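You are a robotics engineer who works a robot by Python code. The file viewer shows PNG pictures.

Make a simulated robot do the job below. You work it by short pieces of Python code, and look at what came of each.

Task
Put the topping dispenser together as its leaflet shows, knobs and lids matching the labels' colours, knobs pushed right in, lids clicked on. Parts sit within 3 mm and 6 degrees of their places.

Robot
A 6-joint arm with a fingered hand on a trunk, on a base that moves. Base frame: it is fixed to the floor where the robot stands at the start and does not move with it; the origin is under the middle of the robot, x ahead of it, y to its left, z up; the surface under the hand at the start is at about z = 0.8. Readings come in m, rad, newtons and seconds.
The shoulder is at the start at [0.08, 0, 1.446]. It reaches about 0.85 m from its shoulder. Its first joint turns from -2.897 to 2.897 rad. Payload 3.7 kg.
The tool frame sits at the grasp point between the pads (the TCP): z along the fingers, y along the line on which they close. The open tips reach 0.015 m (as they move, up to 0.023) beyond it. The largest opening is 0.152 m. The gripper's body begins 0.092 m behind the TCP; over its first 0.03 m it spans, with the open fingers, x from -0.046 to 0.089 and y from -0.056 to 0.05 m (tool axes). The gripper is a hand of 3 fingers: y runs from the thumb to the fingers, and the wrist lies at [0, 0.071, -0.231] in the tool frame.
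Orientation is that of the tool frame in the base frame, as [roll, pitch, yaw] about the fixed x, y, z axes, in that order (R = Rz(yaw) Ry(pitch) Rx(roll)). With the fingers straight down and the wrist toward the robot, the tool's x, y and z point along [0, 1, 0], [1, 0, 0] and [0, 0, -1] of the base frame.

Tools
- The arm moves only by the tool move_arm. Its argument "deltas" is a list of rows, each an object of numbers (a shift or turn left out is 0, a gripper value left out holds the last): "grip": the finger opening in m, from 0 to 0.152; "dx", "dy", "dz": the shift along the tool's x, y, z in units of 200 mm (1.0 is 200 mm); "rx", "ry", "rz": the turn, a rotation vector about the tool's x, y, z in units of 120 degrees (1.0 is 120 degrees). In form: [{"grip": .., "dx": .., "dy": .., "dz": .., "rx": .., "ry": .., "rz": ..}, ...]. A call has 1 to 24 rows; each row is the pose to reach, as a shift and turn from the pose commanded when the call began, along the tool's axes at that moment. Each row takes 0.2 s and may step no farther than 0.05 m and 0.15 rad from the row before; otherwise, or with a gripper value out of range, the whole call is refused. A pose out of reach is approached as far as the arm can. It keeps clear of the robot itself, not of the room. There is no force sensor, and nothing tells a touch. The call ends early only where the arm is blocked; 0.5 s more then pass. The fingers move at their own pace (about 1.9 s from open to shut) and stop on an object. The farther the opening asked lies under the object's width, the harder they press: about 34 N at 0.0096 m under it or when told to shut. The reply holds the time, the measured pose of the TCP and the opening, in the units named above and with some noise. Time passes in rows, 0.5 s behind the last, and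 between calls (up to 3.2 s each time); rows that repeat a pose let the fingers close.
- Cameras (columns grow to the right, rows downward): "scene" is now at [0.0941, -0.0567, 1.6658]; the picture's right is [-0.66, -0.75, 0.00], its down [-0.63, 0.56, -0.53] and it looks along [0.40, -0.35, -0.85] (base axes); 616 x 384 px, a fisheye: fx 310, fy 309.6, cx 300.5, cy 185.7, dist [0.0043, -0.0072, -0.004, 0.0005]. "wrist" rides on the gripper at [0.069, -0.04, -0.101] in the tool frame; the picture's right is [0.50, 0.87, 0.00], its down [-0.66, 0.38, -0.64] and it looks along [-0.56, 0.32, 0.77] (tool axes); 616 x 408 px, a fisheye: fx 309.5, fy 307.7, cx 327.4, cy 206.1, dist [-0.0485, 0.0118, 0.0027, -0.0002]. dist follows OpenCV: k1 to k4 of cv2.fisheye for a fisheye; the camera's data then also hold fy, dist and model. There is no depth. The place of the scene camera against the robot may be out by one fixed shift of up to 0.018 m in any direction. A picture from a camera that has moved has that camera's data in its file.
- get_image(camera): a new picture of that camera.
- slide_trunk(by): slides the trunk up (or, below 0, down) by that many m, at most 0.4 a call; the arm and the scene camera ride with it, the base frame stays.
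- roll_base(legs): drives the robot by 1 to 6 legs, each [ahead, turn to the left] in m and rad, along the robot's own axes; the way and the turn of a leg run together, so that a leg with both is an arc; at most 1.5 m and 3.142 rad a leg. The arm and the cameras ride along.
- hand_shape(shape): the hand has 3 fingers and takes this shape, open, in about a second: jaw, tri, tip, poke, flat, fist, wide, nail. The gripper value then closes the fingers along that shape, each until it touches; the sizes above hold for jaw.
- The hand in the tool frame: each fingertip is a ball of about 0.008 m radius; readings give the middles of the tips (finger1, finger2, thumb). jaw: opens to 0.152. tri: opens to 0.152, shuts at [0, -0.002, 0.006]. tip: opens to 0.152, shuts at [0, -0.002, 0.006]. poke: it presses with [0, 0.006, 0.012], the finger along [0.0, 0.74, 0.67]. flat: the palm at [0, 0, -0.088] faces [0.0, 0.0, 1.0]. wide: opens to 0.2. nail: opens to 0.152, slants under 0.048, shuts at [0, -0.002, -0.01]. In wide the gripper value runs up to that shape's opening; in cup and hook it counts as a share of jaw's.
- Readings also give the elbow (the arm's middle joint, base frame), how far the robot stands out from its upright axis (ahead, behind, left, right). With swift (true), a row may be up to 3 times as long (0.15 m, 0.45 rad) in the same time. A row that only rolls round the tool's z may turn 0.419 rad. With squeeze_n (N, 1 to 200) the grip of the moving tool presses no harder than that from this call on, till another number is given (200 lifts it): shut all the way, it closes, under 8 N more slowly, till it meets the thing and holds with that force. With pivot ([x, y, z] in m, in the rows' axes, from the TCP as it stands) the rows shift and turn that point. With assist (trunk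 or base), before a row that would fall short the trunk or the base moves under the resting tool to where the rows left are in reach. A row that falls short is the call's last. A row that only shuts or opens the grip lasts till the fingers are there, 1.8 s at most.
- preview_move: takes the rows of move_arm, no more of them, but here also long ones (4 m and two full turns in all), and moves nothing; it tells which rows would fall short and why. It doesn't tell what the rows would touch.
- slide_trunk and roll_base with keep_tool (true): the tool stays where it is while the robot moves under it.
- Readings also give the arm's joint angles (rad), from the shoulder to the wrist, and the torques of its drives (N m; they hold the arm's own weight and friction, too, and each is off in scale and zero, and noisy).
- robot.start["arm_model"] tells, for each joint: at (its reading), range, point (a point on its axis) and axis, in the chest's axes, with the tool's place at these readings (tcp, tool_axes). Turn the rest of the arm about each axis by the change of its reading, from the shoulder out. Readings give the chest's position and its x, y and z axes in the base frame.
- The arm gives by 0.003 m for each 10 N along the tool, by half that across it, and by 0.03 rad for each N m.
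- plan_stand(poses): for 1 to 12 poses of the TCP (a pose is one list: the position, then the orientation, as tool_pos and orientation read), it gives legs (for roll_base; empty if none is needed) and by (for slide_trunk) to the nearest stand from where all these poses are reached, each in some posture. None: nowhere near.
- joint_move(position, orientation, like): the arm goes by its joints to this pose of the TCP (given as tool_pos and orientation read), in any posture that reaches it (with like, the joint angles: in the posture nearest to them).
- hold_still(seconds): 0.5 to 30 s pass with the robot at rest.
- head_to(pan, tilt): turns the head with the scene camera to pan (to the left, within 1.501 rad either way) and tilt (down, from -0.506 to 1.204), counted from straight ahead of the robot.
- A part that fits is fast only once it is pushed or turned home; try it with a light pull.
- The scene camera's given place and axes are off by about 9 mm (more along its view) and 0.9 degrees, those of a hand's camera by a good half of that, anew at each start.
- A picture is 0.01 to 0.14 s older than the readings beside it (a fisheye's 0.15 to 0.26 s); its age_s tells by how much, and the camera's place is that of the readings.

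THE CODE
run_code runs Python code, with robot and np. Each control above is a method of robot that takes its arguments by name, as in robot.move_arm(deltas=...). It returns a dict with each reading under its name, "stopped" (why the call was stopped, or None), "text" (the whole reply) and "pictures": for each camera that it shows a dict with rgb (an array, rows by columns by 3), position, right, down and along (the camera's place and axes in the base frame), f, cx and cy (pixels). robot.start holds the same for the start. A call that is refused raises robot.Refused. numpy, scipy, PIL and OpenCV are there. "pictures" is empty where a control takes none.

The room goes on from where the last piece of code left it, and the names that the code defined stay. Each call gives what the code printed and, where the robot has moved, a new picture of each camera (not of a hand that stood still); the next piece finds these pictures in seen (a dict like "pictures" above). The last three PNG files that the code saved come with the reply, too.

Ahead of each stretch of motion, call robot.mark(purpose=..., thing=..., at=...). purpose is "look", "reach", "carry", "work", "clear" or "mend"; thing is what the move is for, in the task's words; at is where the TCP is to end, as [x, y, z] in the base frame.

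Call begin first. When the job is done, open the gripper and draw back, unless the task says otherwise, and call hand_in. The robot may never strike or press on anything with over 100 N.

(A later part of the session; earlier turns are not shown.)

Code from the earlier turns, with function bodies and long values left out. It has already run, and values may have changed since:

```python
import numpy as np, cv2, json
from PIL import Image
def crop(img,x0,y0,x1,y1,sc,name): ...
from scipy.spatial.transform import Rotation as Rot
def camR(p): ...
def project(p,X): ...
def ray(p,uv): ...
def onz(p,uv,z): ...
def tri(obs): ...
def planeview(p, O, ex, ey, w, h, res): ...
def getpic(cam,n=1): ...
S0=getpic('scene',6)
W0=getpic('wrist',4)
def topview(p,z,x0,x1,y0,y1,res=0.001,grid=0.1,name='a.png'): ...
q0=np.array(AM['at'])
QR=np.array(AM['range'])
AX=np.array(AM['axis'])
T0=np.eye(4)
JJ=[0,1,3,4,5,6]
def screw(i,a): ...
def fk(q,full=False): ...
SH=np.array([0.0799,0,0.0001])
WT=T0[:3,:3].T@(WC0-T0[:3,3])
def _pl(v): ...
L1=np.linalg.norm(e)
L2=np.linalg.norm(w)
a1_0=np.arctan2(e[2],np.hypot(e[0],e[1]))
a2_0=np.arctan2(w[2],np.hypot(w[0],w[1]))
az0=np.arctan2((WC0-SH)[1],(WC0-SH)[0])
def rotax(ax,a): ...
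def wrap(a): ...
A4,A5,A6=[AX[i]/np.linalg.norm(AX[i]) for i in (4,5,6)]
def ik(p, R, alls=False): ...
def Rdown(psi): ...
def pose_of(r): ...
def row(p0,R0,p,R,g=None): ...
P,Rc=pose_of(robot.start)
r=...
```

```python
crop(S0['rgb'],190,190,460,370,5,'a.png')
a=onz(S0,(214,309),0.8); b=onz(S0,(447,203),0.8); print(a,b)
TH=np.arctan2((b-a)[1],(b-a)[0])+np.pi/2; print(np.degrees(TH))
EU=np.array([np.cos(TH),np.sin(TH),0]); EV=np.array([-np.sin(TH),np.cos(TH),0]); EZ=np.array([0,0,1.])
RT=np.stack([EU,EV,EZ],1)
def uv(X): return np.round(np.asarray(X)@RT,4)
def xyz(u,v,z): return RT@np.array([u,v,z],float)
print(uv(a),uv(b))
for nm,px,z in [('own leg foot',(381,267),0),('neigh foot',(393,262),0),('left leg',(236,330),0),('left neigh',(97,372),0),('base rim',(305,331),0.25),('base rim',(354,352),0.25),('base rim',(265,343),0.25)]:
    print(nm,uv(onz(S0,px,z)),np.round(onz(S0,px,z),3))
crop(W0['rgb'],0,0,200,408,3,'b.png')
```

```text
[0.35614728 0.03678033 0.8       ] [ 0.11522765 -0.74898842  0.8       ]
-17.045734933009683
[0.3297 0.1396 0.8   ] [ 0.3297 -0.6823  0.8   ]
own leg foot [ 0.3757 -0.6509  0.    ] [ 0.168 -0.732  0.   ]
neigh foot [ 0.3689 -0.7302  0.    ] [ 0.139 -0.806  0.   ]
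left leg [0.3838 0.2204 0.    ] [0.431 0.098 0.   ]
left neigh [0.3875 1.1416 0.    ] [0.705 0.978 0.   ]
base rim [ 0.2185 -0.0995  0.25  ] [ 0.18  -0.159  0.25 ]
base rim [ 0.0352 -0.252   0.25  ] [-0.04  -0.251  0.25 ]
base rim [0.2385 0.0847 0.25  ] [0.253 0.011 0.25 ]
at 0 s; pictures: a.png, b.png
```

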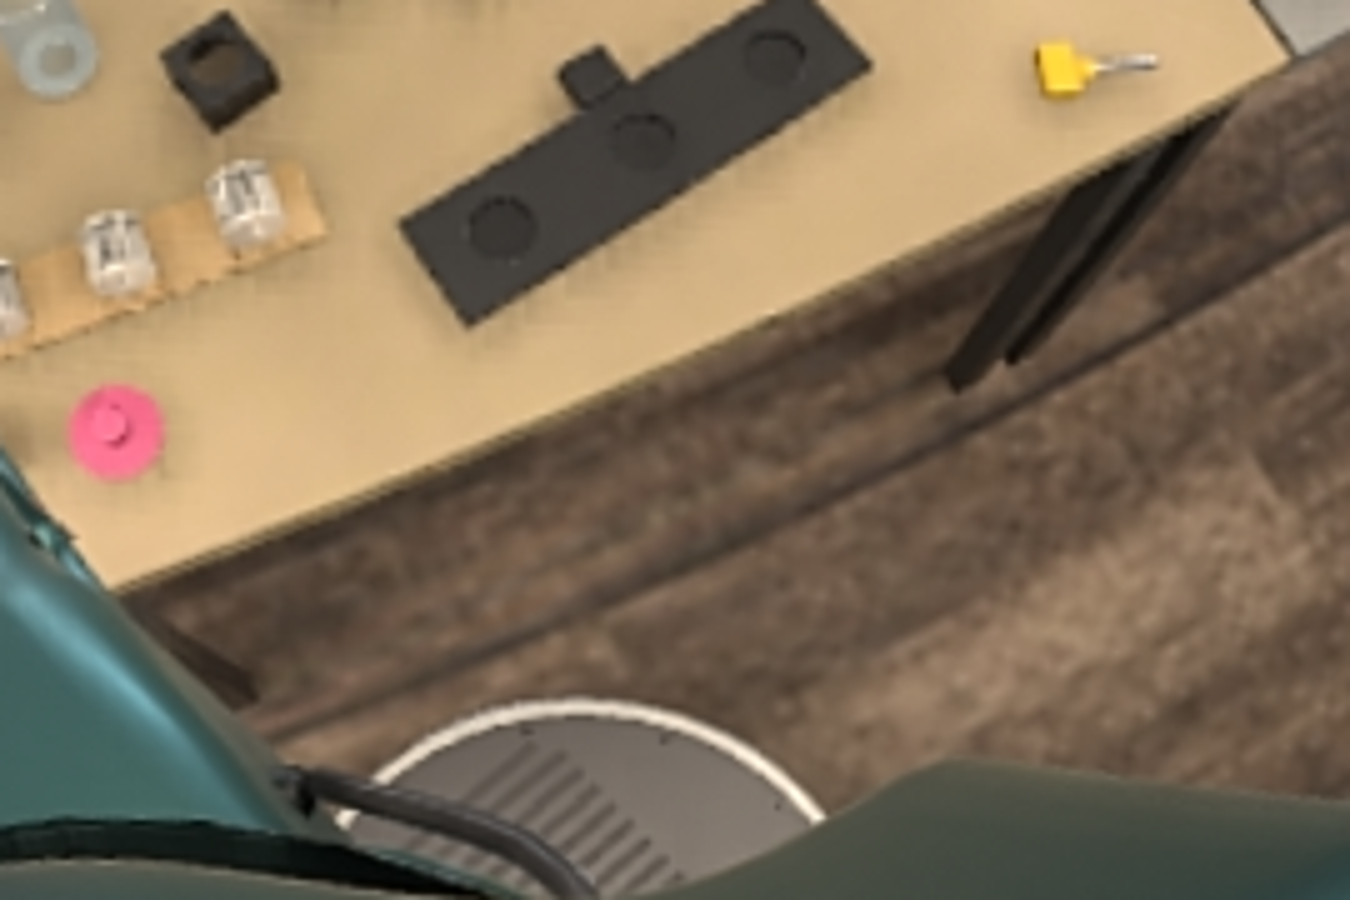

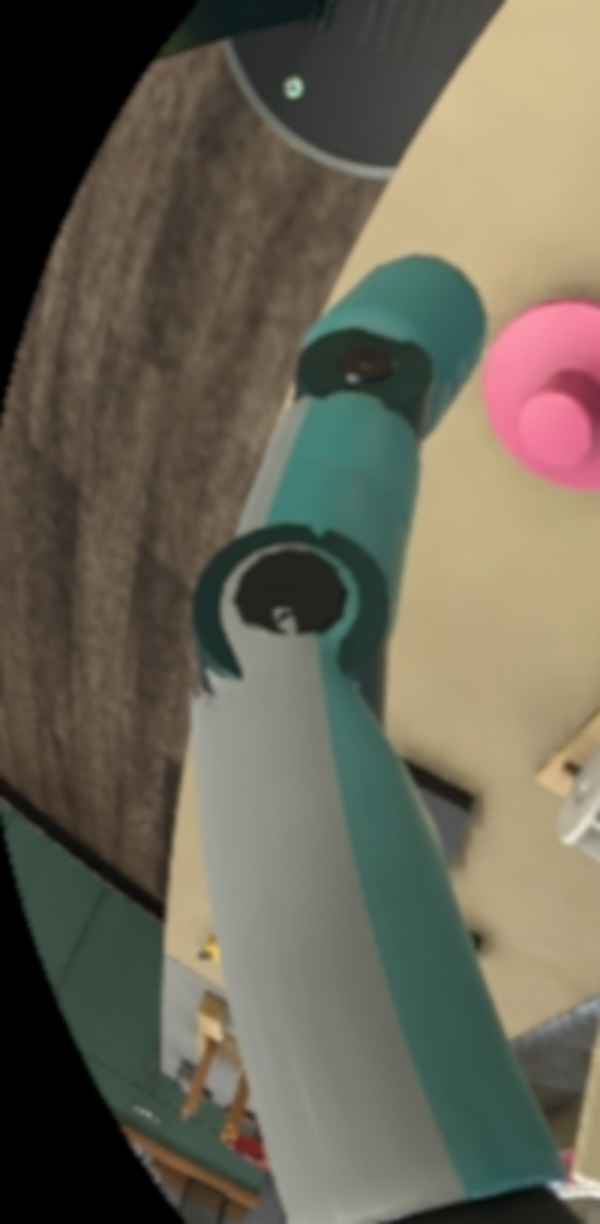

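```python
from scipy.spatial.transform import Slerp
ST=dict(r=robot.start); CMD=list(pose_of(robot.start)); GR=[0.152]; LOG=[]
def chest(r=None):
    r=r or ST['r']; return np.array(r['chest position'],float),np.array(r['chest axes'],float).T
def ikb(p,R,ch=None,alls=False):
    c,A=ch or chest(); U,_,Vt=np.linalg.svd(A); A=U@Vt
    return ik(A.T@(np.asarray(p)-c),A.T@R,alls)
def fkb(q,ch=None):
    c,A=ch or chest(); T,ps,ax=fk(q,True); return c+A@T[:3,3],A@T[:3,:3],c+ps@A.T
def Rt(psi_deg,tilt_deg=0,taz_deg=0):
    # table-frame angles: tool y azimuth psi; fingers tilted by tilt toward azimuth taz
    a=np.radians(taz_deg)+TH; ax=np.array([np.sin(a),-np.cos(a),0])
    return rotax(ax,np.radians(tilt_deg))@Rdown(np.radians(psi_deg)+TH)
def show(r=None):
    r=r or ST['r']; p,R=pose_of(r); y=RT.T@R[:,1]
    print('t',r['clock'],'uvz',uv(p),'psi %.1f'%np.degrees(np.arctan2(y[1],y[0])),'zdir',np.round(RT.T@R[:,2],3),'w',r['width'],'stopped',r['stopped'])
    print('   meas-cmd mm',np.round((p-CMD[0])@RT*1000,1),'deg',np.round(np.degrees(Rot.from_matrix(R@CMD[1].T).as_rotvec())@RT,2),'q',r['joint angles'],'tq',r['joint torques'],'chest z',r['chest position'][2])
    print('   tips',r['fingertips'])
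def timepath(ps,Rs,gs,v=0.04,w=0.125,acc=0.34,vend=None):
    # dense path -> rows, eased at both ends
    ps=np.array(ps); n=len(ps); RR=Rot.from_matrix(np.array(Rs))
    v=np.broadcast_to(v,(n-1,))
    ds=np.maximum(np.linalg.norm(np.diff(ps,axis=0),axis=1)/v,(RR[:-1].inv()*RR[1:]).magnitude()/w)+1e-6
    s=np.r_[0,np.cumsum(ds)]; L=s[-1]
    ta=min(1/acc,np.sqrt(L/acc)); vm=acc*ta; T=L/vm+ta; N=max(1,int(np.ceil(T-0.05))); out=[]
    sl=Slerp(s,RR)
    for k in range(1,N+1):
        t=T*k/N
        x=0.5*acc*t*t if t<ta else (L-0.5*acc*(T-t)**2 if t>T-ta else 0.5*acc*ta*ta+vm*(t-ta)); x=min(max(x,0),L)
        out.append((np.array([np.interp(x,s,ps[:,i]) for i in range(3)]),sl(x).as_matrix(),float(np.interp(x,s,gs))))
    return out
def path(wps,v=0.04,w=0.125,blend=0.04,start=None,acc=0.34):
    # wps: (p,R[,grip[,speed]]) ; corners rounded
    st=start or (CMD[0],CMD[1],GR[0]); W=[(np.array(st[0],float),st[1],st[2],v)]
    for x in wps:
        x=list(x)+[None]*(4-len(x))
        W.append((np.array(x[0],float),W[-1][1] if x[1] is None else x[1],W[-1][2] if x[2] is None else x[2],x[3] or v))
    def at(i,t):
        a,b=W[i],W[i+1]; return a[0]+(b[0]-a[0])*t, a[1]@Rot.from_rotvec(Rot.from_matrix(a[1].T@b[1]).as_rotvec()*t).as_matrix(), a[2]+(b[2]-a[2])*t
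    def mix(a,b,t): return a[0]+(b[0]-a[0])*t, a[1]@Rot.from_rotvec(Rot.from_matrix(a[1].T@b[1]).as_rotvec()*t).as_matrix(), a[2]+(b[2]-a[2])*t
    Ls=[max(np.linalg.norm(W[i+1][0]-W[i][0]),1e-6) for i in range(len(W)-1)]
    bl=np.broadcast_to(blend,(max(len(Ls)-1,0),))
    pts=[at(0,0)]; vs=[]; t0=0
    for i in range(len(Ls)):
        t1=1 if i==len(Ls)-1 else 1-min(0.45,bl[i]/Ls[i])
        for t in np.linspace(t0,t1,16)[1:]: pts.append(at(i,t)); vs.append(W[i+1][3])
        if i<len(Ls)-1:
            t0=min(0.45,bl[i]/Ls[i+1]); a,b,c=at(i,t1),at(i,1),at(i+1,t0)
            for t in np.linspace(0,1,11)[1:]: pts.append(mix(mix(a,b,t),mix(b,c,t),t)); vs.append(W[i+1][3]*(1-t)+W[i+2][3]*t)
    return timepath([x[0] for x in pts],[x[1] for x in pts],[x[2] for x in pts],np.array(vs),w,acc)
def check(rows,ch=None,verbose=False):
    q=np.array(ST['r']['joint angles'],float); worst=9; mj=0; ez=9
    for k,(p,R,g) in enumerate(rows):
        so=ikb(p,R,ch,True)
        if not so: print('row',k,'out of reach',uv(p)); worst=-9; continue
        qq,m=min(so,key=lambda s:np.abs(s[0]-q).sum())
        if k>0 or ch is None: mj=max(mj,np.abs(qq-q).max())
        q=qq; worst=min(worst,m); J=fkb(q,ch)[2]; ez=min(ez,J[2][2])
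        if verbose or m<0.02: print(k,uv(p),np.round(q[JJ],2),'m %.2f'%m,'elbow',uv(J[2]).round(2),'wrist',uv(J[4]).round(2))
    print('rows',len(rows),'min margin %.2f'%worst,'max joint step %.2f'%mj,'lowest elbow %.2f'%ez,'end q',np.round(q[JJ],2))
    return worst>0 and mj<0.7
def run(rows,quiet=False,**kw):
    n=int(np.ceil(len(rows)/24)); 
    for ch in np.array_split(np.arange(len(rows)),n):
        rs=[row(CMD[0],CMD[1],*rows[i]) for i in ch]
        r=robot.move_arm(deltas=rs,**kw); ST['r']=r
        CMD[0],CMD[1]=np.array(rows[ch[-1]][0]),rows[ch[-1]][1]; GR[0]=rows[ch[-1]][2]
        LOG.append((CMD[0].copy(),CMD[1].copy(),{k:v for k,v in r.items() if k!='pictures'}))
        if r['stopped']:
            print('STOPPED',r['text']); break
    if not quiet: show()
    return r
def resync(r):
    ST['r']=r; CMD[0],CMD[1]=pose_of(r)
def jpath(q1,g=None,**kw):
    qa=np.clip(np.array(ST['r']['joint angles'],float),QR[:,0],QR[:,1]); ps=[];Rs=[]
    pa,Ra,_=fkb(qa); dp=CMD[0]-pa; dR=Rot.from_matrix(CMD[1]@Ra.T).as_rotvec()
    for t in np.linspace(0,1,60):
        p,R,_=fkb(qa+(q1-qa)*t); ps.append(p+dp*(1-t)); Rs.append(Rot.from_rotvec(dR*(1-t)).as_matrix()@R)
    return timepath(ps,Rs,np.linspace(GR[0],GR[0] if g is None else g,60),**kw)
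Rg=rotax([0,1,0],-np.radians(15))@Rdown(np.radians(110))
so=ikb([0.51,-0.03,1.08],Rg); print(so)
rows=jpath(so[0][0]); check(rows,verbose=True)
```

```text
[(array([-0.10640329,  0.32357794,  0.        ,  2.04535481, -0.7277714 ,
       -1.82245003, -2.11324375]), np.float64(0.18467996710890588))]
0 [0.5024 0.2012 0.9224] [-0.09  0.9   0.39  0.05 -1.97  0.07] m 0.03 elbow [0.34 0.13 1.26] wrist [0.57 0.22 1.15]
1 [0.5091 0.2046 0.9231] [-0.09  0.88  0.45  0.03 -1.98  0.02] m 0.03 elbow [0.34 0.13 1.25] wrist [0.57 0.22 1.16]
2 [0.5193 0.21   0.9251] [-0.09  0.85  0.53 -0.   -1.98 -0.08] m 0.03 elbow [0.33 0.13 1.25] wrist [0.57 0.22 1.16]
3 [0.5299 0.2158 0.9289] [-0.09  0.81  0.62 -0.04 -1.97 -0.19] m 0.03 elbow [0.33 0.13 1.24] wrist [0.56 0.22 1.17]
4 [0.5389 0.2206 0.9341] [-0.09  0.78  0.72 -0.08 -1.97 -0.31] m 0.04 elbow [0.32 0.12 1.23] wrist [0.56 0.22 1.17]
5 [0.5461 0.2245 0.9405] [-0.09  0.75  0.81 -0.13 -1.96 -0.43] m 0.05 elbow [0.32 0.12 1.22] wrist [0.56 0.22 1.18]
6 [0.5515 0.2271 0.9479] [-0.09  0.72  0.9  -0.17 -1.95 -0.55] m 0.06 elbow [0.31 0.12 1.21] wrist [0.55 0.22 1.19]
7 [0.5551 0.2283 0.9561] [-0.09  0.69  0.99 -0.21 -1.94 -0.67] m 0.07 elbow [0.3  0.12 1.2 ] wrist [0.55 0.22 1.2 ]
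8 [0.557  0.2279 0.9651] [-0.09  0.66  1.08 -0.26 -1.93 -0.8 ] m 0.08 elbow [0.29 0.11 1.2 ] wrist [0.54 0.21 1.21]
9 [0.5572 0.2259 0.9747] [-0.1   0.62  1.17 -0.3  -1.92 -0.92] m 0.09 elbow [0.29 0.11 1.19] wrist [0.53 0.21 1.21]
10 [0.5558 0.2219 0.9848] [-0.1   0.59  1.27 -0.35 -1.91 -1.05] m 0.10 elbow [0.28 0.11 1.18] wrist [0.52 0.21 1.22]
11 [0.5528 0.216  0.9954] [-0.1   0.56  1.36 -0.4  -1.9  -1.18] m 0.11 elbow [0.27 0.1  1.17] wrist [0.51 0.2  1.23]
12 [0.5483 0.2079 1.0064] [-0.1   0.52  1.46 -0.44 -1.89 -1.32] m 0.12 elbow [0.26 0.1  1.17] wrist [0.5  0.2  1.24]
13 [0.5424 0.1976 1.018 ] [-0.1   0.49  1.56 -0.49 -1.88 -1.45] m 0.13 elbow [0.25 0.1  1.16] wrist [0.48 0.19 1.25]
14 [0.5351 0.1849 1.0302] [-0.1   0.45  1.66 -0.54 -1.87 -1.59] m 0.14 elbow [0.24 0.09 1.15] wrist [0.47 0.19 1.26]
15 [0.5263 0.1698 1.0432] [-0.1   0.42  1.77 -0.59 -1.85 -1.74] m 0.15 elbow [0.23 0.09 1.15] wrist [0.45 0.18 1.27]
16 [0.5158 0.1522 1.057 ] [-0.1   0.38  1.88 -0.65 -1.84 -1.88] m 0.17 elbow [0.22 0.08 1.14] wrist [0.43 0.17 1.28]
17 [0.5056 0.1355 1.0694] [-0.11  0.35  1.97 -0.69 -1.83 -2.01] m 0.18 elbow [0.21 0.08 1.14] wrist [0.41 0.17 1.29]
18 [0.4988 0.1245 1.0773] [-0.11  0.33  2.03 -0.72 -1.82 -2.09] m 0.18 elbow [0.21 0.08 1.13] wrist [0.4  0.16 1.29]
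19 [0.4964 0.1208 1.08  ] [-0.11  0.32  2.05 -0.73 -1.82 -2.11] m 0.18 elbow [0.21 0.08 1.13] wrist [0.4  0.16 1.3 ]
rows 20 min margin 0.03 max joint step 0.15 lowest elbow 1.13 end q [-0.11  0.32  2.05 -0.73 -1.82 -2.11]
at 0 s; pictures: none, as the robot has not moved
```

```python
Rg=rotax([0,1,0],-np.radians(15))@Rdown(np.radians(112))
so=ikb([0.46,-0.02,1.07],Rg); print(so)
rows=jpath(so[0][0]); ok=check(rows)
VIEWS=[]
def snap(name,n=3,scene=False):
    w=getpic('wrist',n); w['name']=name; w['r']={k:v for k,v in ST['r'].items() if k!='pictures'}; w['cmd']=(CMD[0].copy(),CMD[1].copy()); V[name]=w
    if scene:
        s=getpic('scene',n); s['r']=w['r']; V['s_'+name]=s
    return w
V={'w0':W0,'s_w0':S0}; W0['r']=S0['r']={k:v for k,v in robot.start.items() if k!='pictures'}
if ok:
    robot.mark(purpose='reach',thing='stand in front of the topping dispenser',at=list(map(float,xyz(0.62,-0.27,1.07))))
    run(rows); snap('w1',scene=True)
    r=robot.roll_base(legs=[[0,-1.085],[0.235,0],[0,0.61]]); resync(r); print(r['text']); show()
    snap('w2',4,scene=True)
```

```text
[(array([-0.15529985,  0.18197865,  0.        ,  2.21757342, -0.74997929,
       -1.84859471, -2.13243001]), np.float64(0.15853529388677456))]
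rows 20 min margin 0.03 max joint step 0.15 lowest elbow 1.12 end q [-0.16  0.18  2.22 -0.75 -1.85 -2.13]
t 4.4 uvz [0.445  0.115  1.0709] psi 128.4 zdir [ 0.246  0.08  -0.966] w 0.152 stopped None
   meas-cmd mm [-0.6 -0.7  0.9] deg [0.25 0.09 0.03] q [-0.148, 0.182, 0.0, 2.225, -0.742, -1.854, -2.138] tq [0.46, 8.17, -0.1, 3.61, -0.39, 0.49, -0.04] chest z 1.4458
   tips [[0.0735, 0.0418, 0.0067], [-0.0729, 0.0422, 0.0064], [-0.0003, -0.0844, 0.0062]]
clock: 10.7
tool_pos: [0.5067, -0.4421, 1.0703]
orientation: [-3.04, 0.24, 3.055]
width: 0.152
shape: jaw
fingertips: [[0.0735, 0.0418, 0.0067], [-0.0729, 0.0422, 0.0064], [-0.0003, -0.0844, 0.0062]]
joint angles: [-0.154, 0.18, 0.0, 2.224, -0.752, -1.852, -2.138]
joint torques: [0.12, 8.32, -0.29, 3.6, -0.32, 0.5, -0.01]
elbow: [0.2722, -0.2786, 1.1176]
trunk travel left (down, up): [-0.806, 0.034]
robot x, y, heading: [0.1088, -0.2107, -0.481]
stands out: [0.525, 0.268, 0.304, 0.304]
chest position: [0.1087, -0.2112, 1.4445]
chest axes: [[0.8857, -0.4643, -0.0001], [0.4643, 0.8857, 0.0004], [-0.0001, -0.0004, 1.0]]
head pan, tilt: [-0.724, 1.009]
t 10.7 uvz [ 0.614  -0.2741  1.0703] psi 100.7 zdir [ 0.252 -0.05  -0.966] w 0.152 stopped None
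   meas-cmd mm [0. 0. 0.] deg [0. 0. 0.] q [-0.154, 0.18, 0.0, 2.224, -0.752, -1.852, -2.138] tq [0.12, 8.32, -0.29, 3.6, -0.32, 0.5, -0.01] chest z 1.4445
   tips [[0.0735, 0.0418, 0.0067], [-0.0729, 0.0422, 0.0064], [-0.0003, -0.0844, 0.0062]]
at 11 s; pictures: scene, wrist
```

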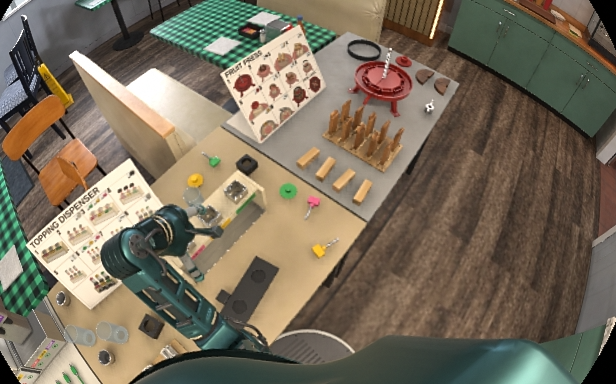

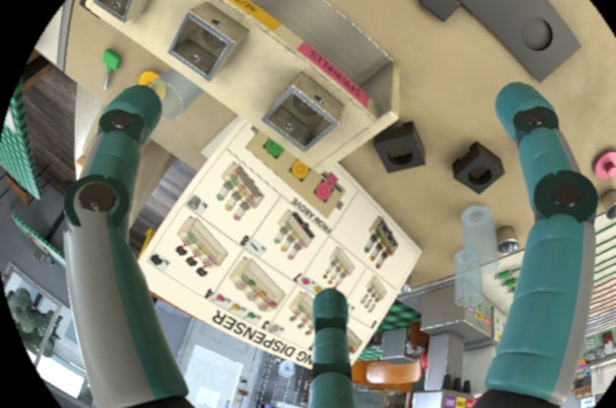

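```python
def pinview(p,target,fov_deg,size=(1200,900),up=(0,0,1),name=None):
    # virtual pinhole view from the camera's place toward target
    a=np.asarray(target,float)-p['position']; a/=np.linalg.norm(a)
    r=np.cross(a,up); r/=np.linalg.norm(r); d=np.cross(a,r); f=size[0]/2/np.tan(np.radians(fov_deg)/2)
    u,v=np.meshgrid(np.arange(size[0])-size[0]/2,np.arange(size[1])-size[1]/2)
    X=p['position']+a+(u[...,None]*r+v[...,None]*d)/f
    m=project(p,X).astype(np.float32); im=cv2.remap(p['rgb'],m[...,0],m[...,1],cv2.INTER_LANCZOS4)
    if name: Image.fromarray(im).save(name)
    return im,m
w=V['w2']
im,_=pinview(w,w['position']+ray(w,(285,235)),62,(1400,1200))
sh=cv2.addWeighted(im,1.9,cv2.GaussianBlur(im,(0,0),5),-0.9,0); Image.fromarray(sh).save('a.png')
crop(w['rgb'],150,0,410,180,5,'b.png')
crop(V['s_w2']['rgb'],170,130,350,290,7,'c.png')
```

```text
at 11 s; pictures: a.png, b.png, c.png
```

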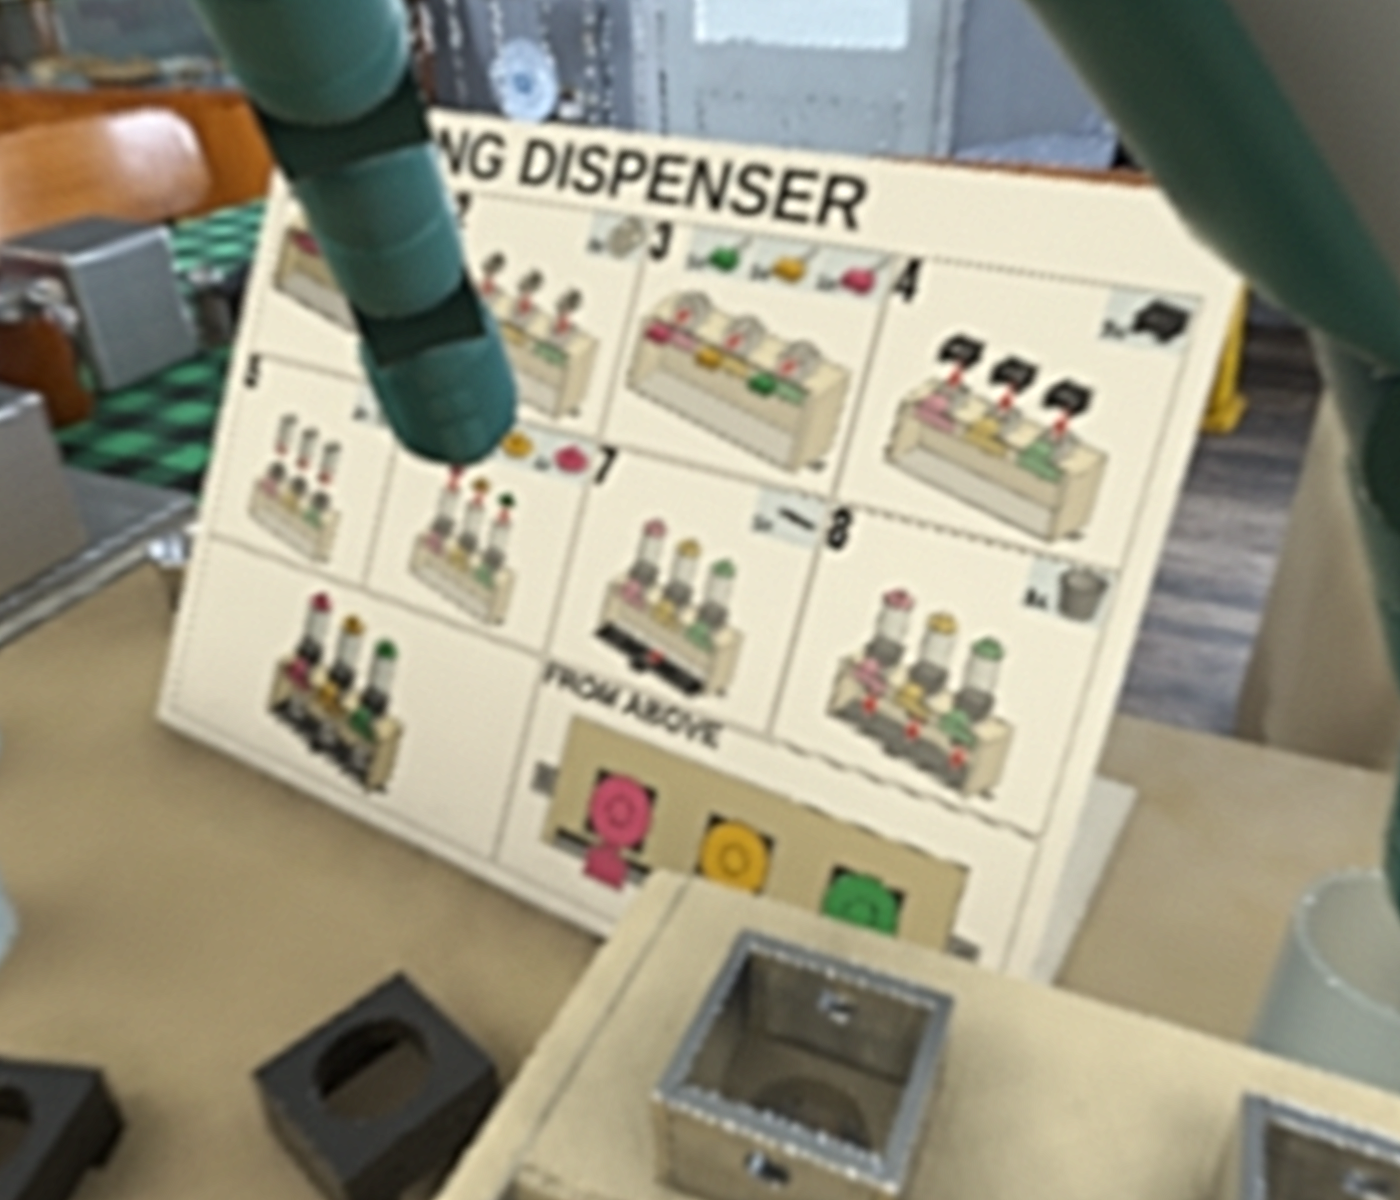

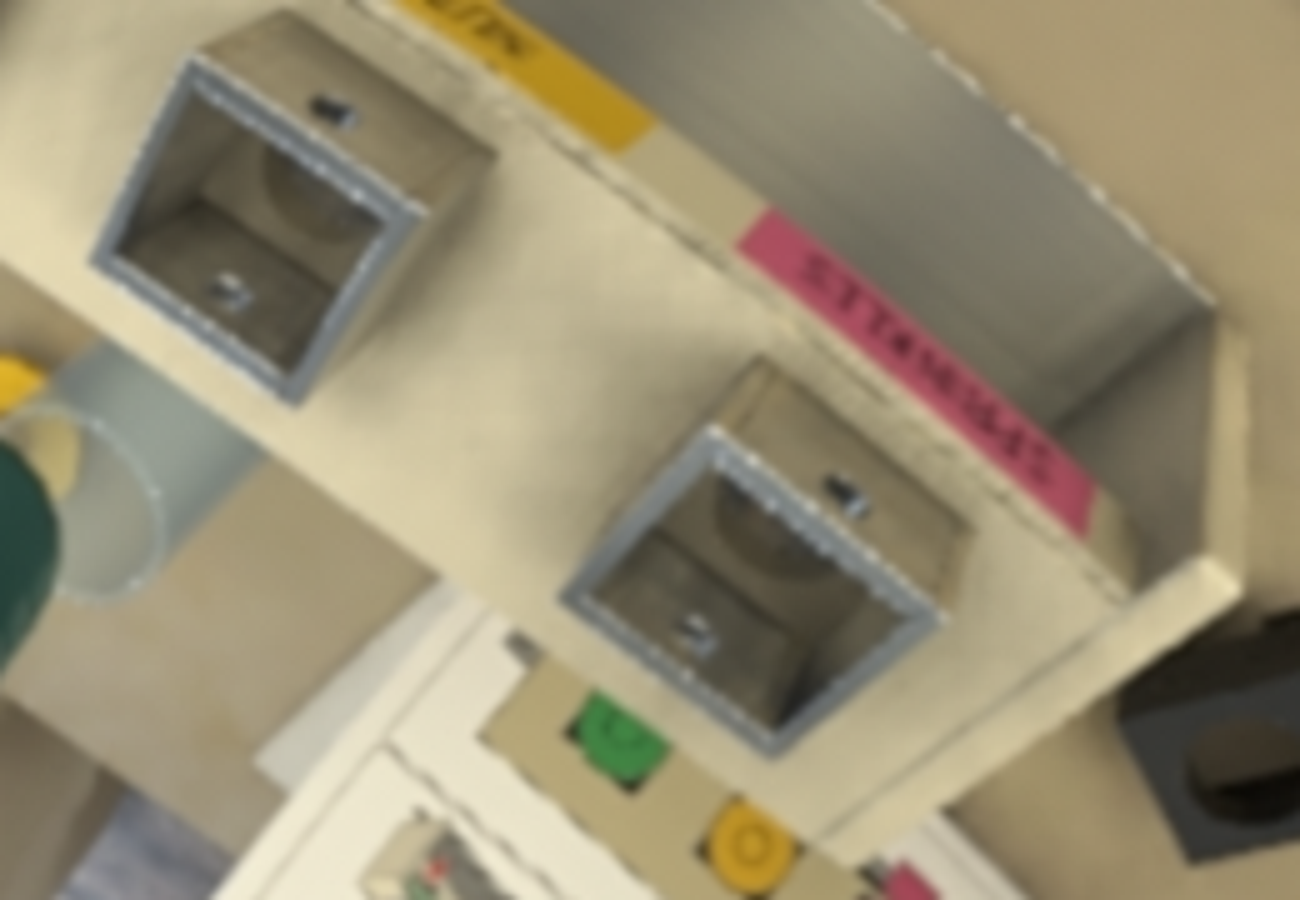

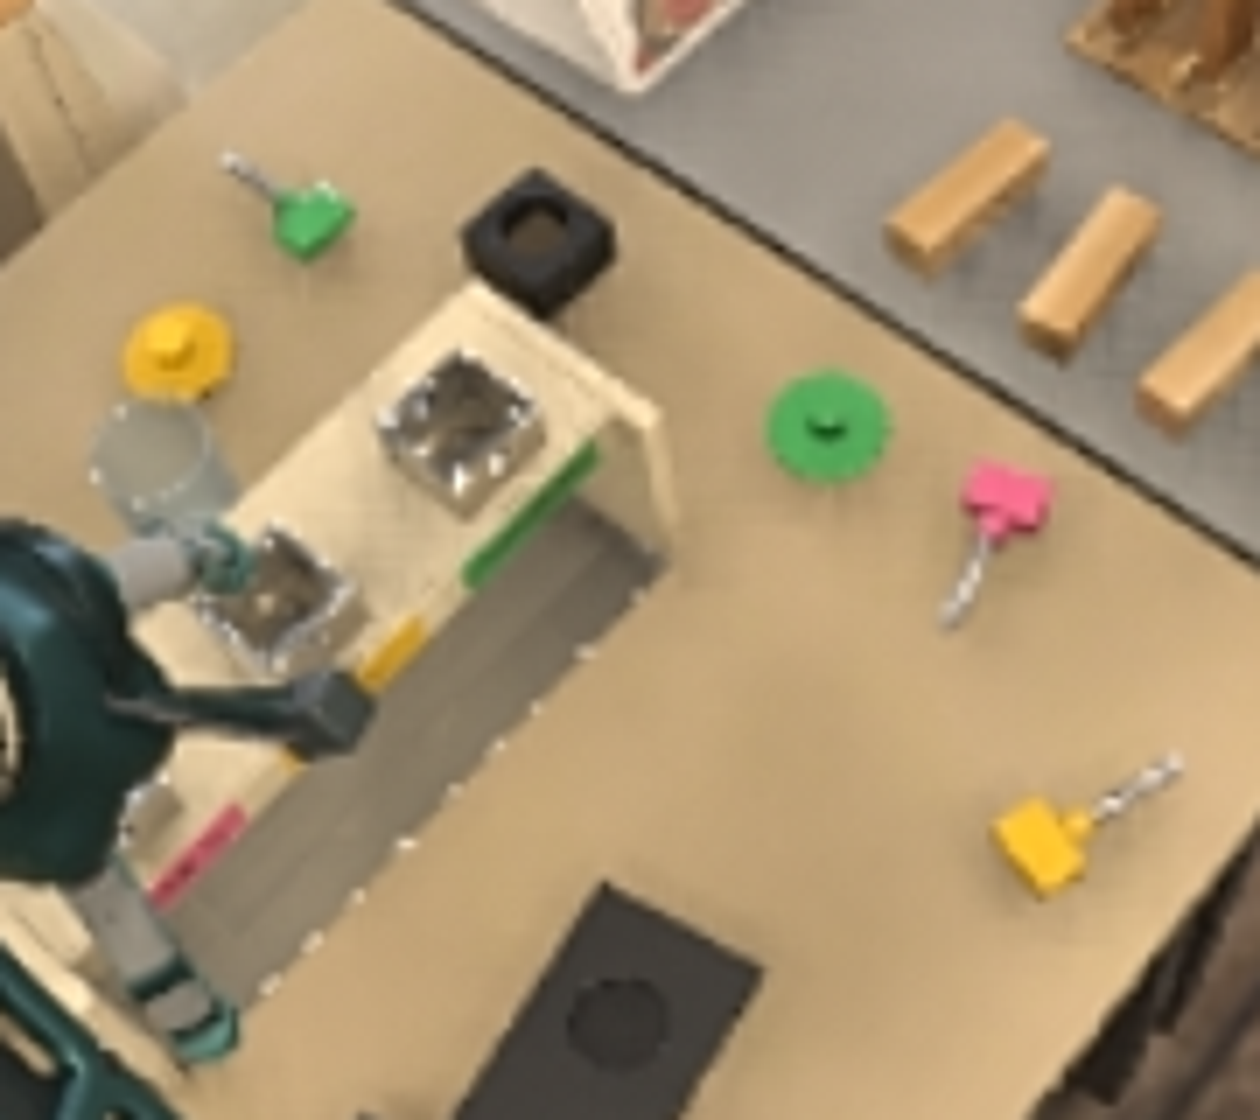

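```python
def zoom(p,x0,y0,x1,y1,sc,name=None,pts=None,lines=None,step=10,gain=1.0,sharp=0):
    img=p['rgb'][y0:y1,x0:x1]
    im=cv2.resize(img,None,fx=sc,fy=sc,interpolation=cv2.INTER_CUBIC)
    if gain!=1: im=(255*(im/255.)**(1/gain)).astype(np.uint8)
    if sharp: im=cv2.addWeighted(im,1+sharp,cv2.GaussianBlur(im,(0,0),sc*1.2),-sharp,0)
    f=lambda q:((np.asarray(q,float)-[x0,y0]+0.5)*sc-0.5)
    if step:
        for x in range(int(np.ceil(x0/step))*step,x1,step):
            X=int(round(f((x,y0))[0])); cv2.line(im,(X,0),(X,6),(255,255,0),1)
            if (x//step)%2==0 or sc*step>=45: cv2.putText(im,str(x),(X-12,17),0,0.38,(255,255,0),1)
        for y in range(int(np.ceil(y0/step))*step,y1,step):
            Y=int(round(f((x0,y))[1])); cv2.line(im,(0,Y),(6,Y),(255,255,0),1); cv2.putText(im,str(y),(8,Y+4),0,0.38,(255,255,0),1)
    for i,l in enumerate(lines or []):
        col=(255,0,0)
        if isinstance(l,tuple): l,col=l
        q=f(project(p,np.asarray(l))); cv2.polylines(im,[np.round(q*16).astype(np.int32)],False,col,1,cv2.LINE_AA,4)
    for q in (pts if pts is not None else []):
        q=f(q if len(q)==2 else project(p,q)); cv2.drawMarker(im,(int(round(q[0])),int(round(q[1]))),(0,255,0),cv2.MARKER_CROSS,9,1)
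    if name: Image.fromarray(im).save(name)
    return im
zoom(V['w1'],0,0,616,408,2,'a.png',step=20)
zoom(V['s_w1'],0,0,616,384,2,'b.png',step=20)
```

```text
at 11 s; pictures: a.png, b.png
```

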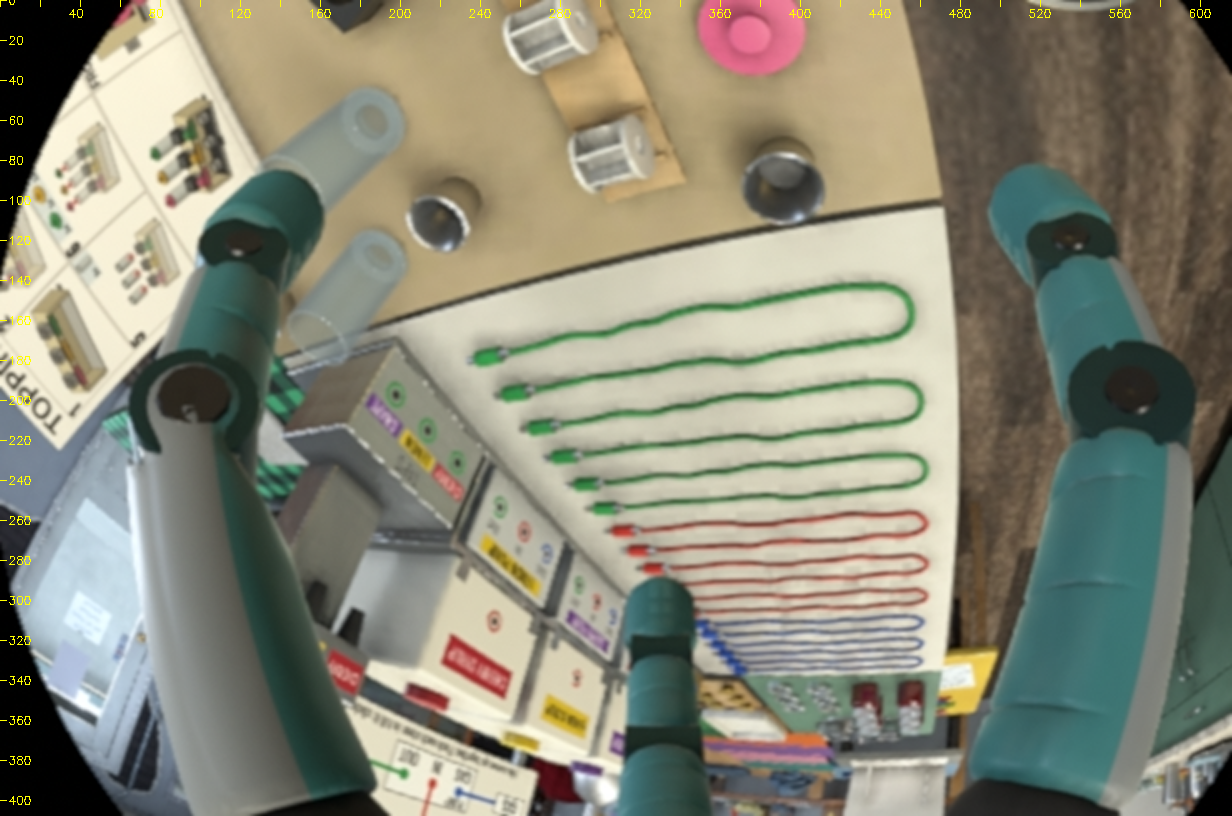

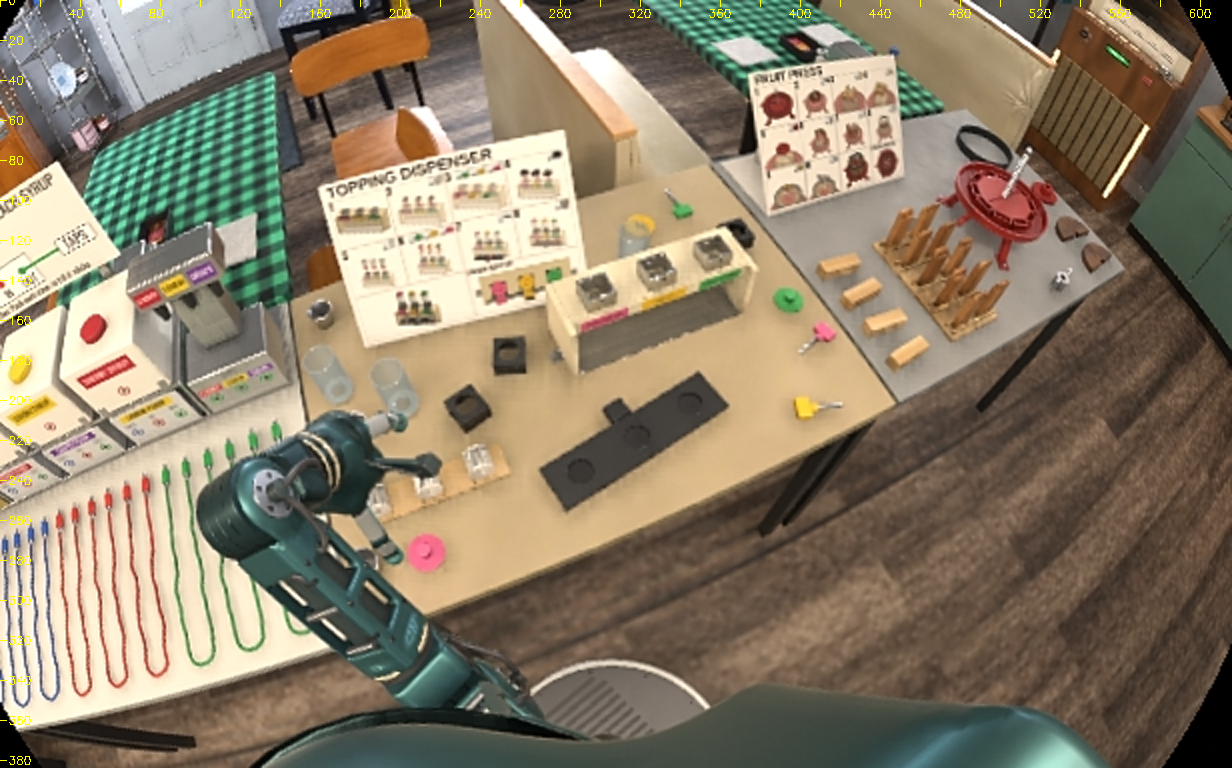

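```python
zoom(V['w2'],250,30,410,180,8,'a.png')
zoom(V['w2'],70,0,260,110,7,'b.png')
zoom(V['w2'],360,0,616,260,5,'c.png',gain=1.3)
```

```text
at 11 s; pictures: a.png, b.png, c.png
```

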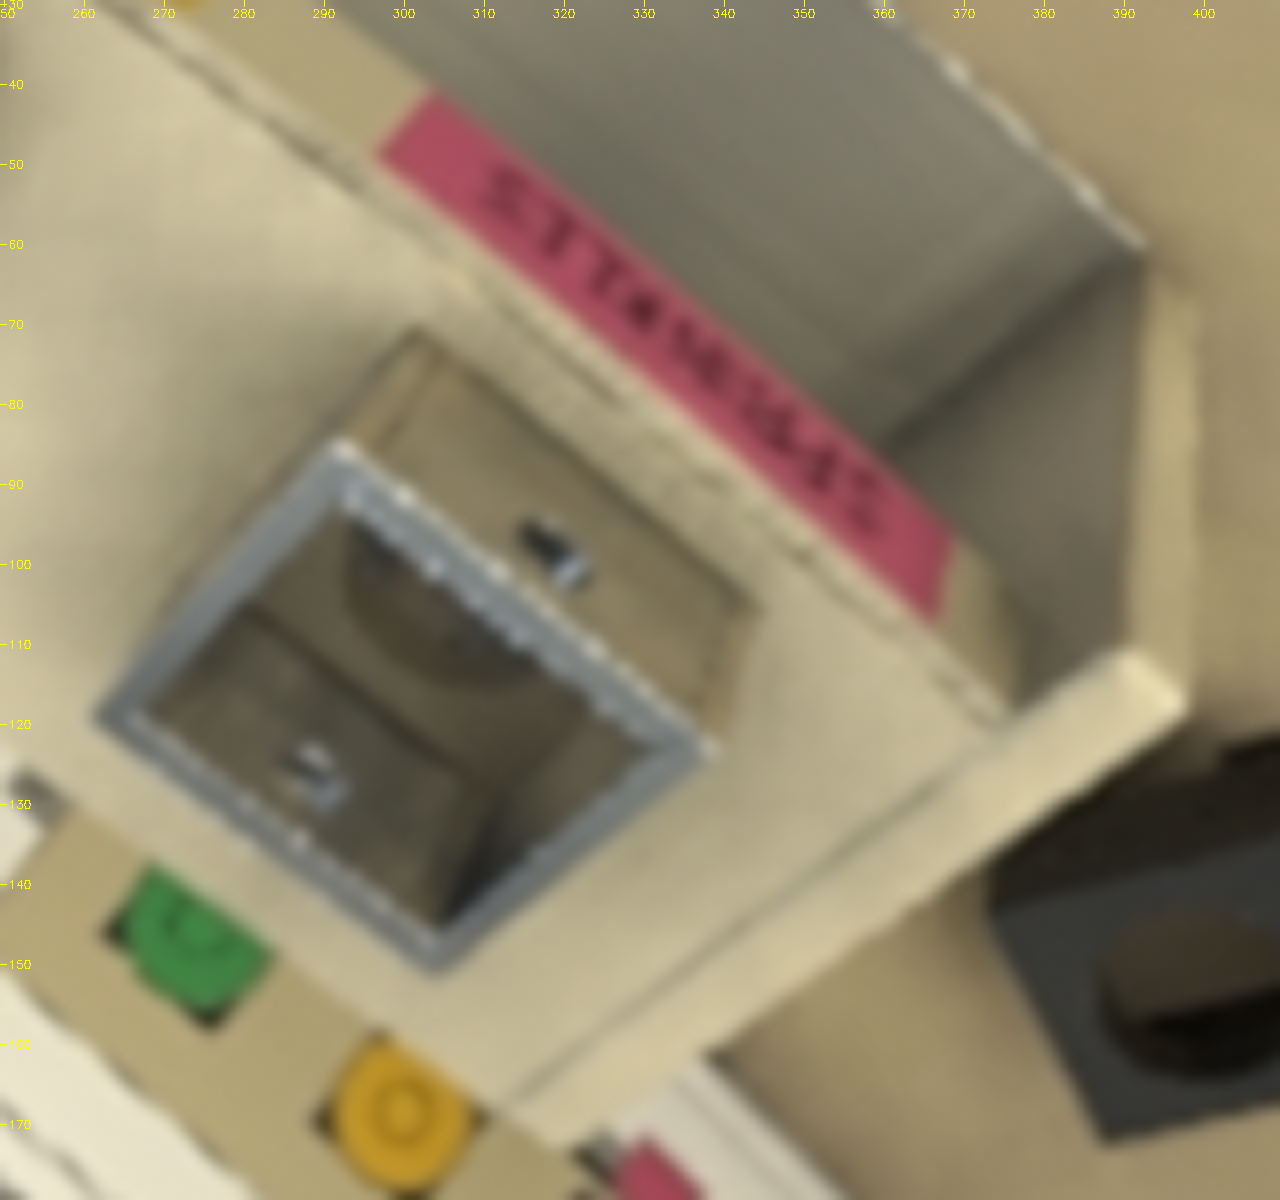

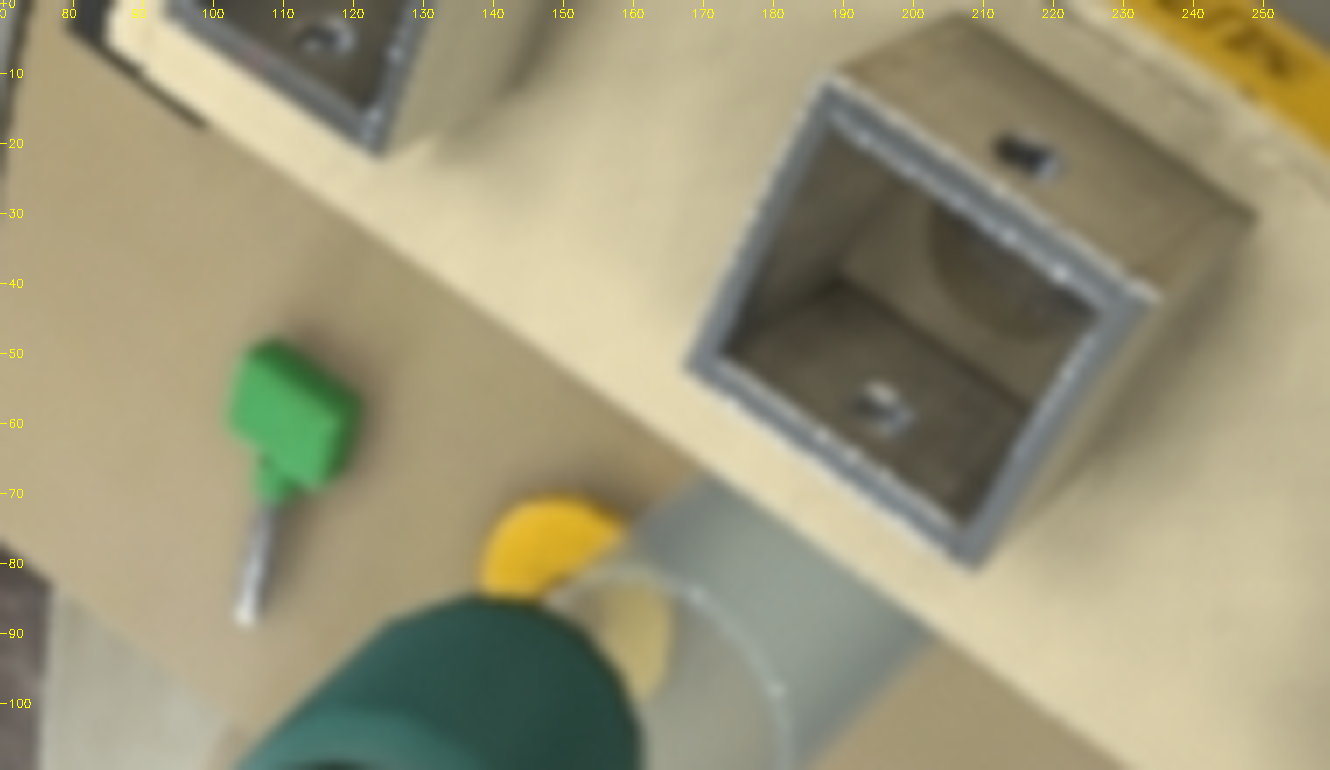

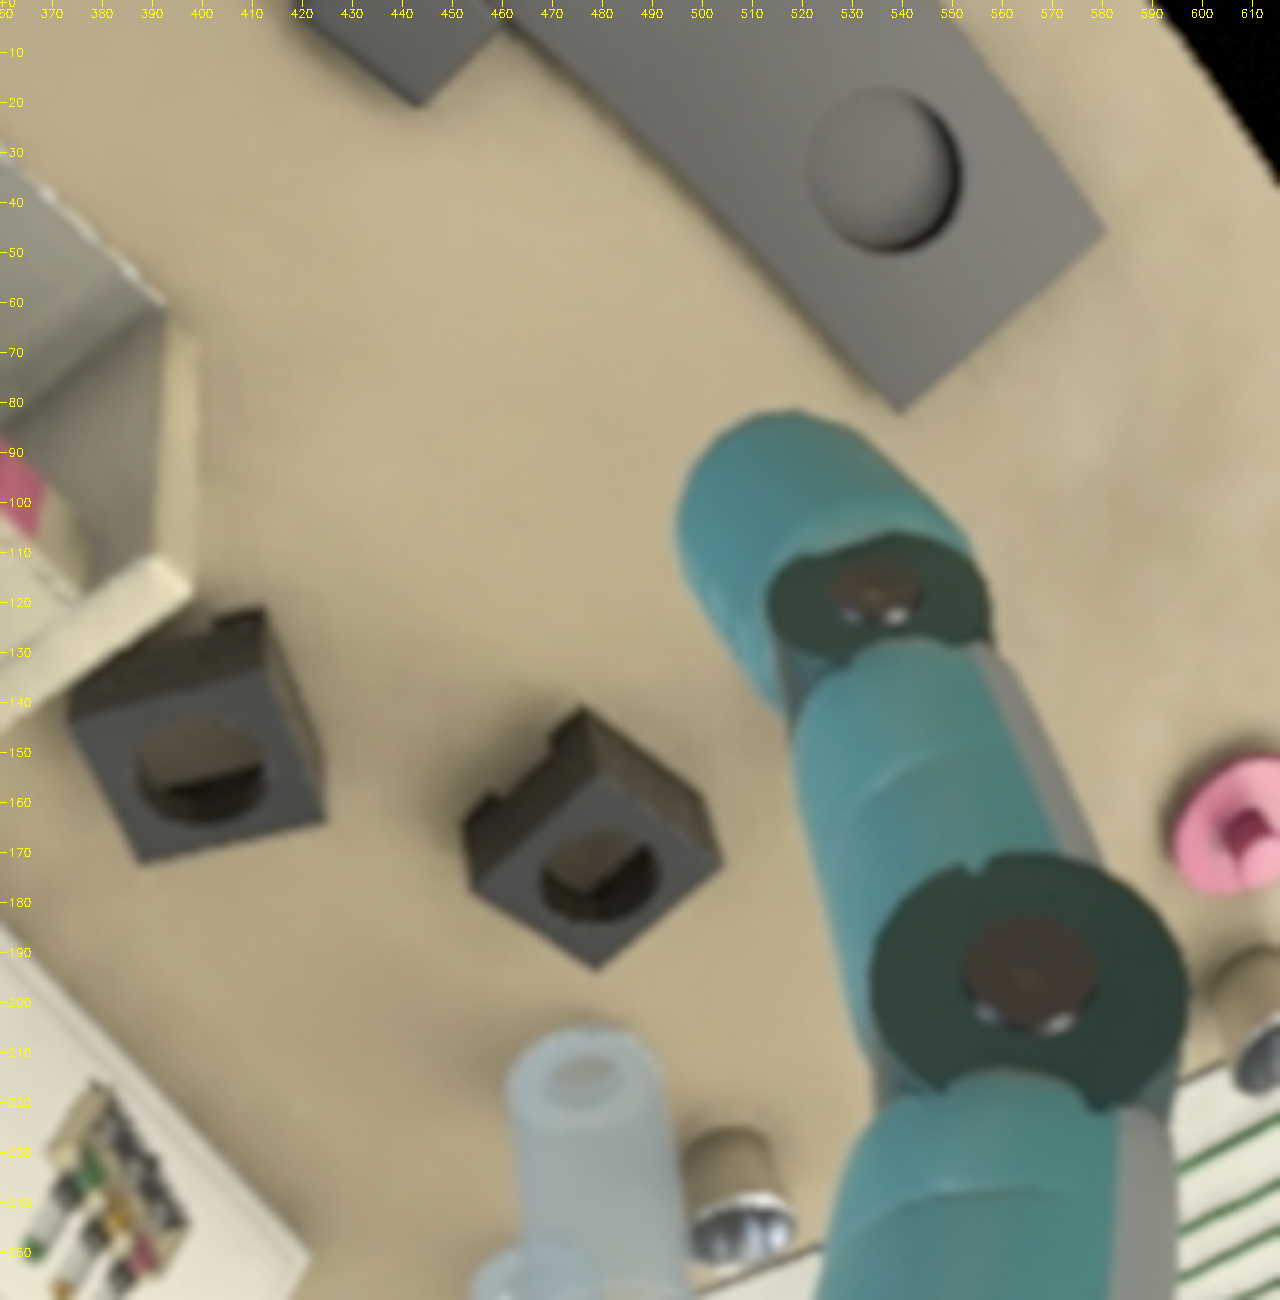

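```python
zoom(V['w0'],270,110,390,230,10,'a.png',sharp=0.6)
zoom(V['w0'],170,190,310,365,7,'b.png',gain=1.3,sharp=0.6)
zoom(V['w1'],240,0,420,120,8,'c.png',sharp=0.6)
```

```text
at 11 s; pictures: a.png, b.png, c.png
```

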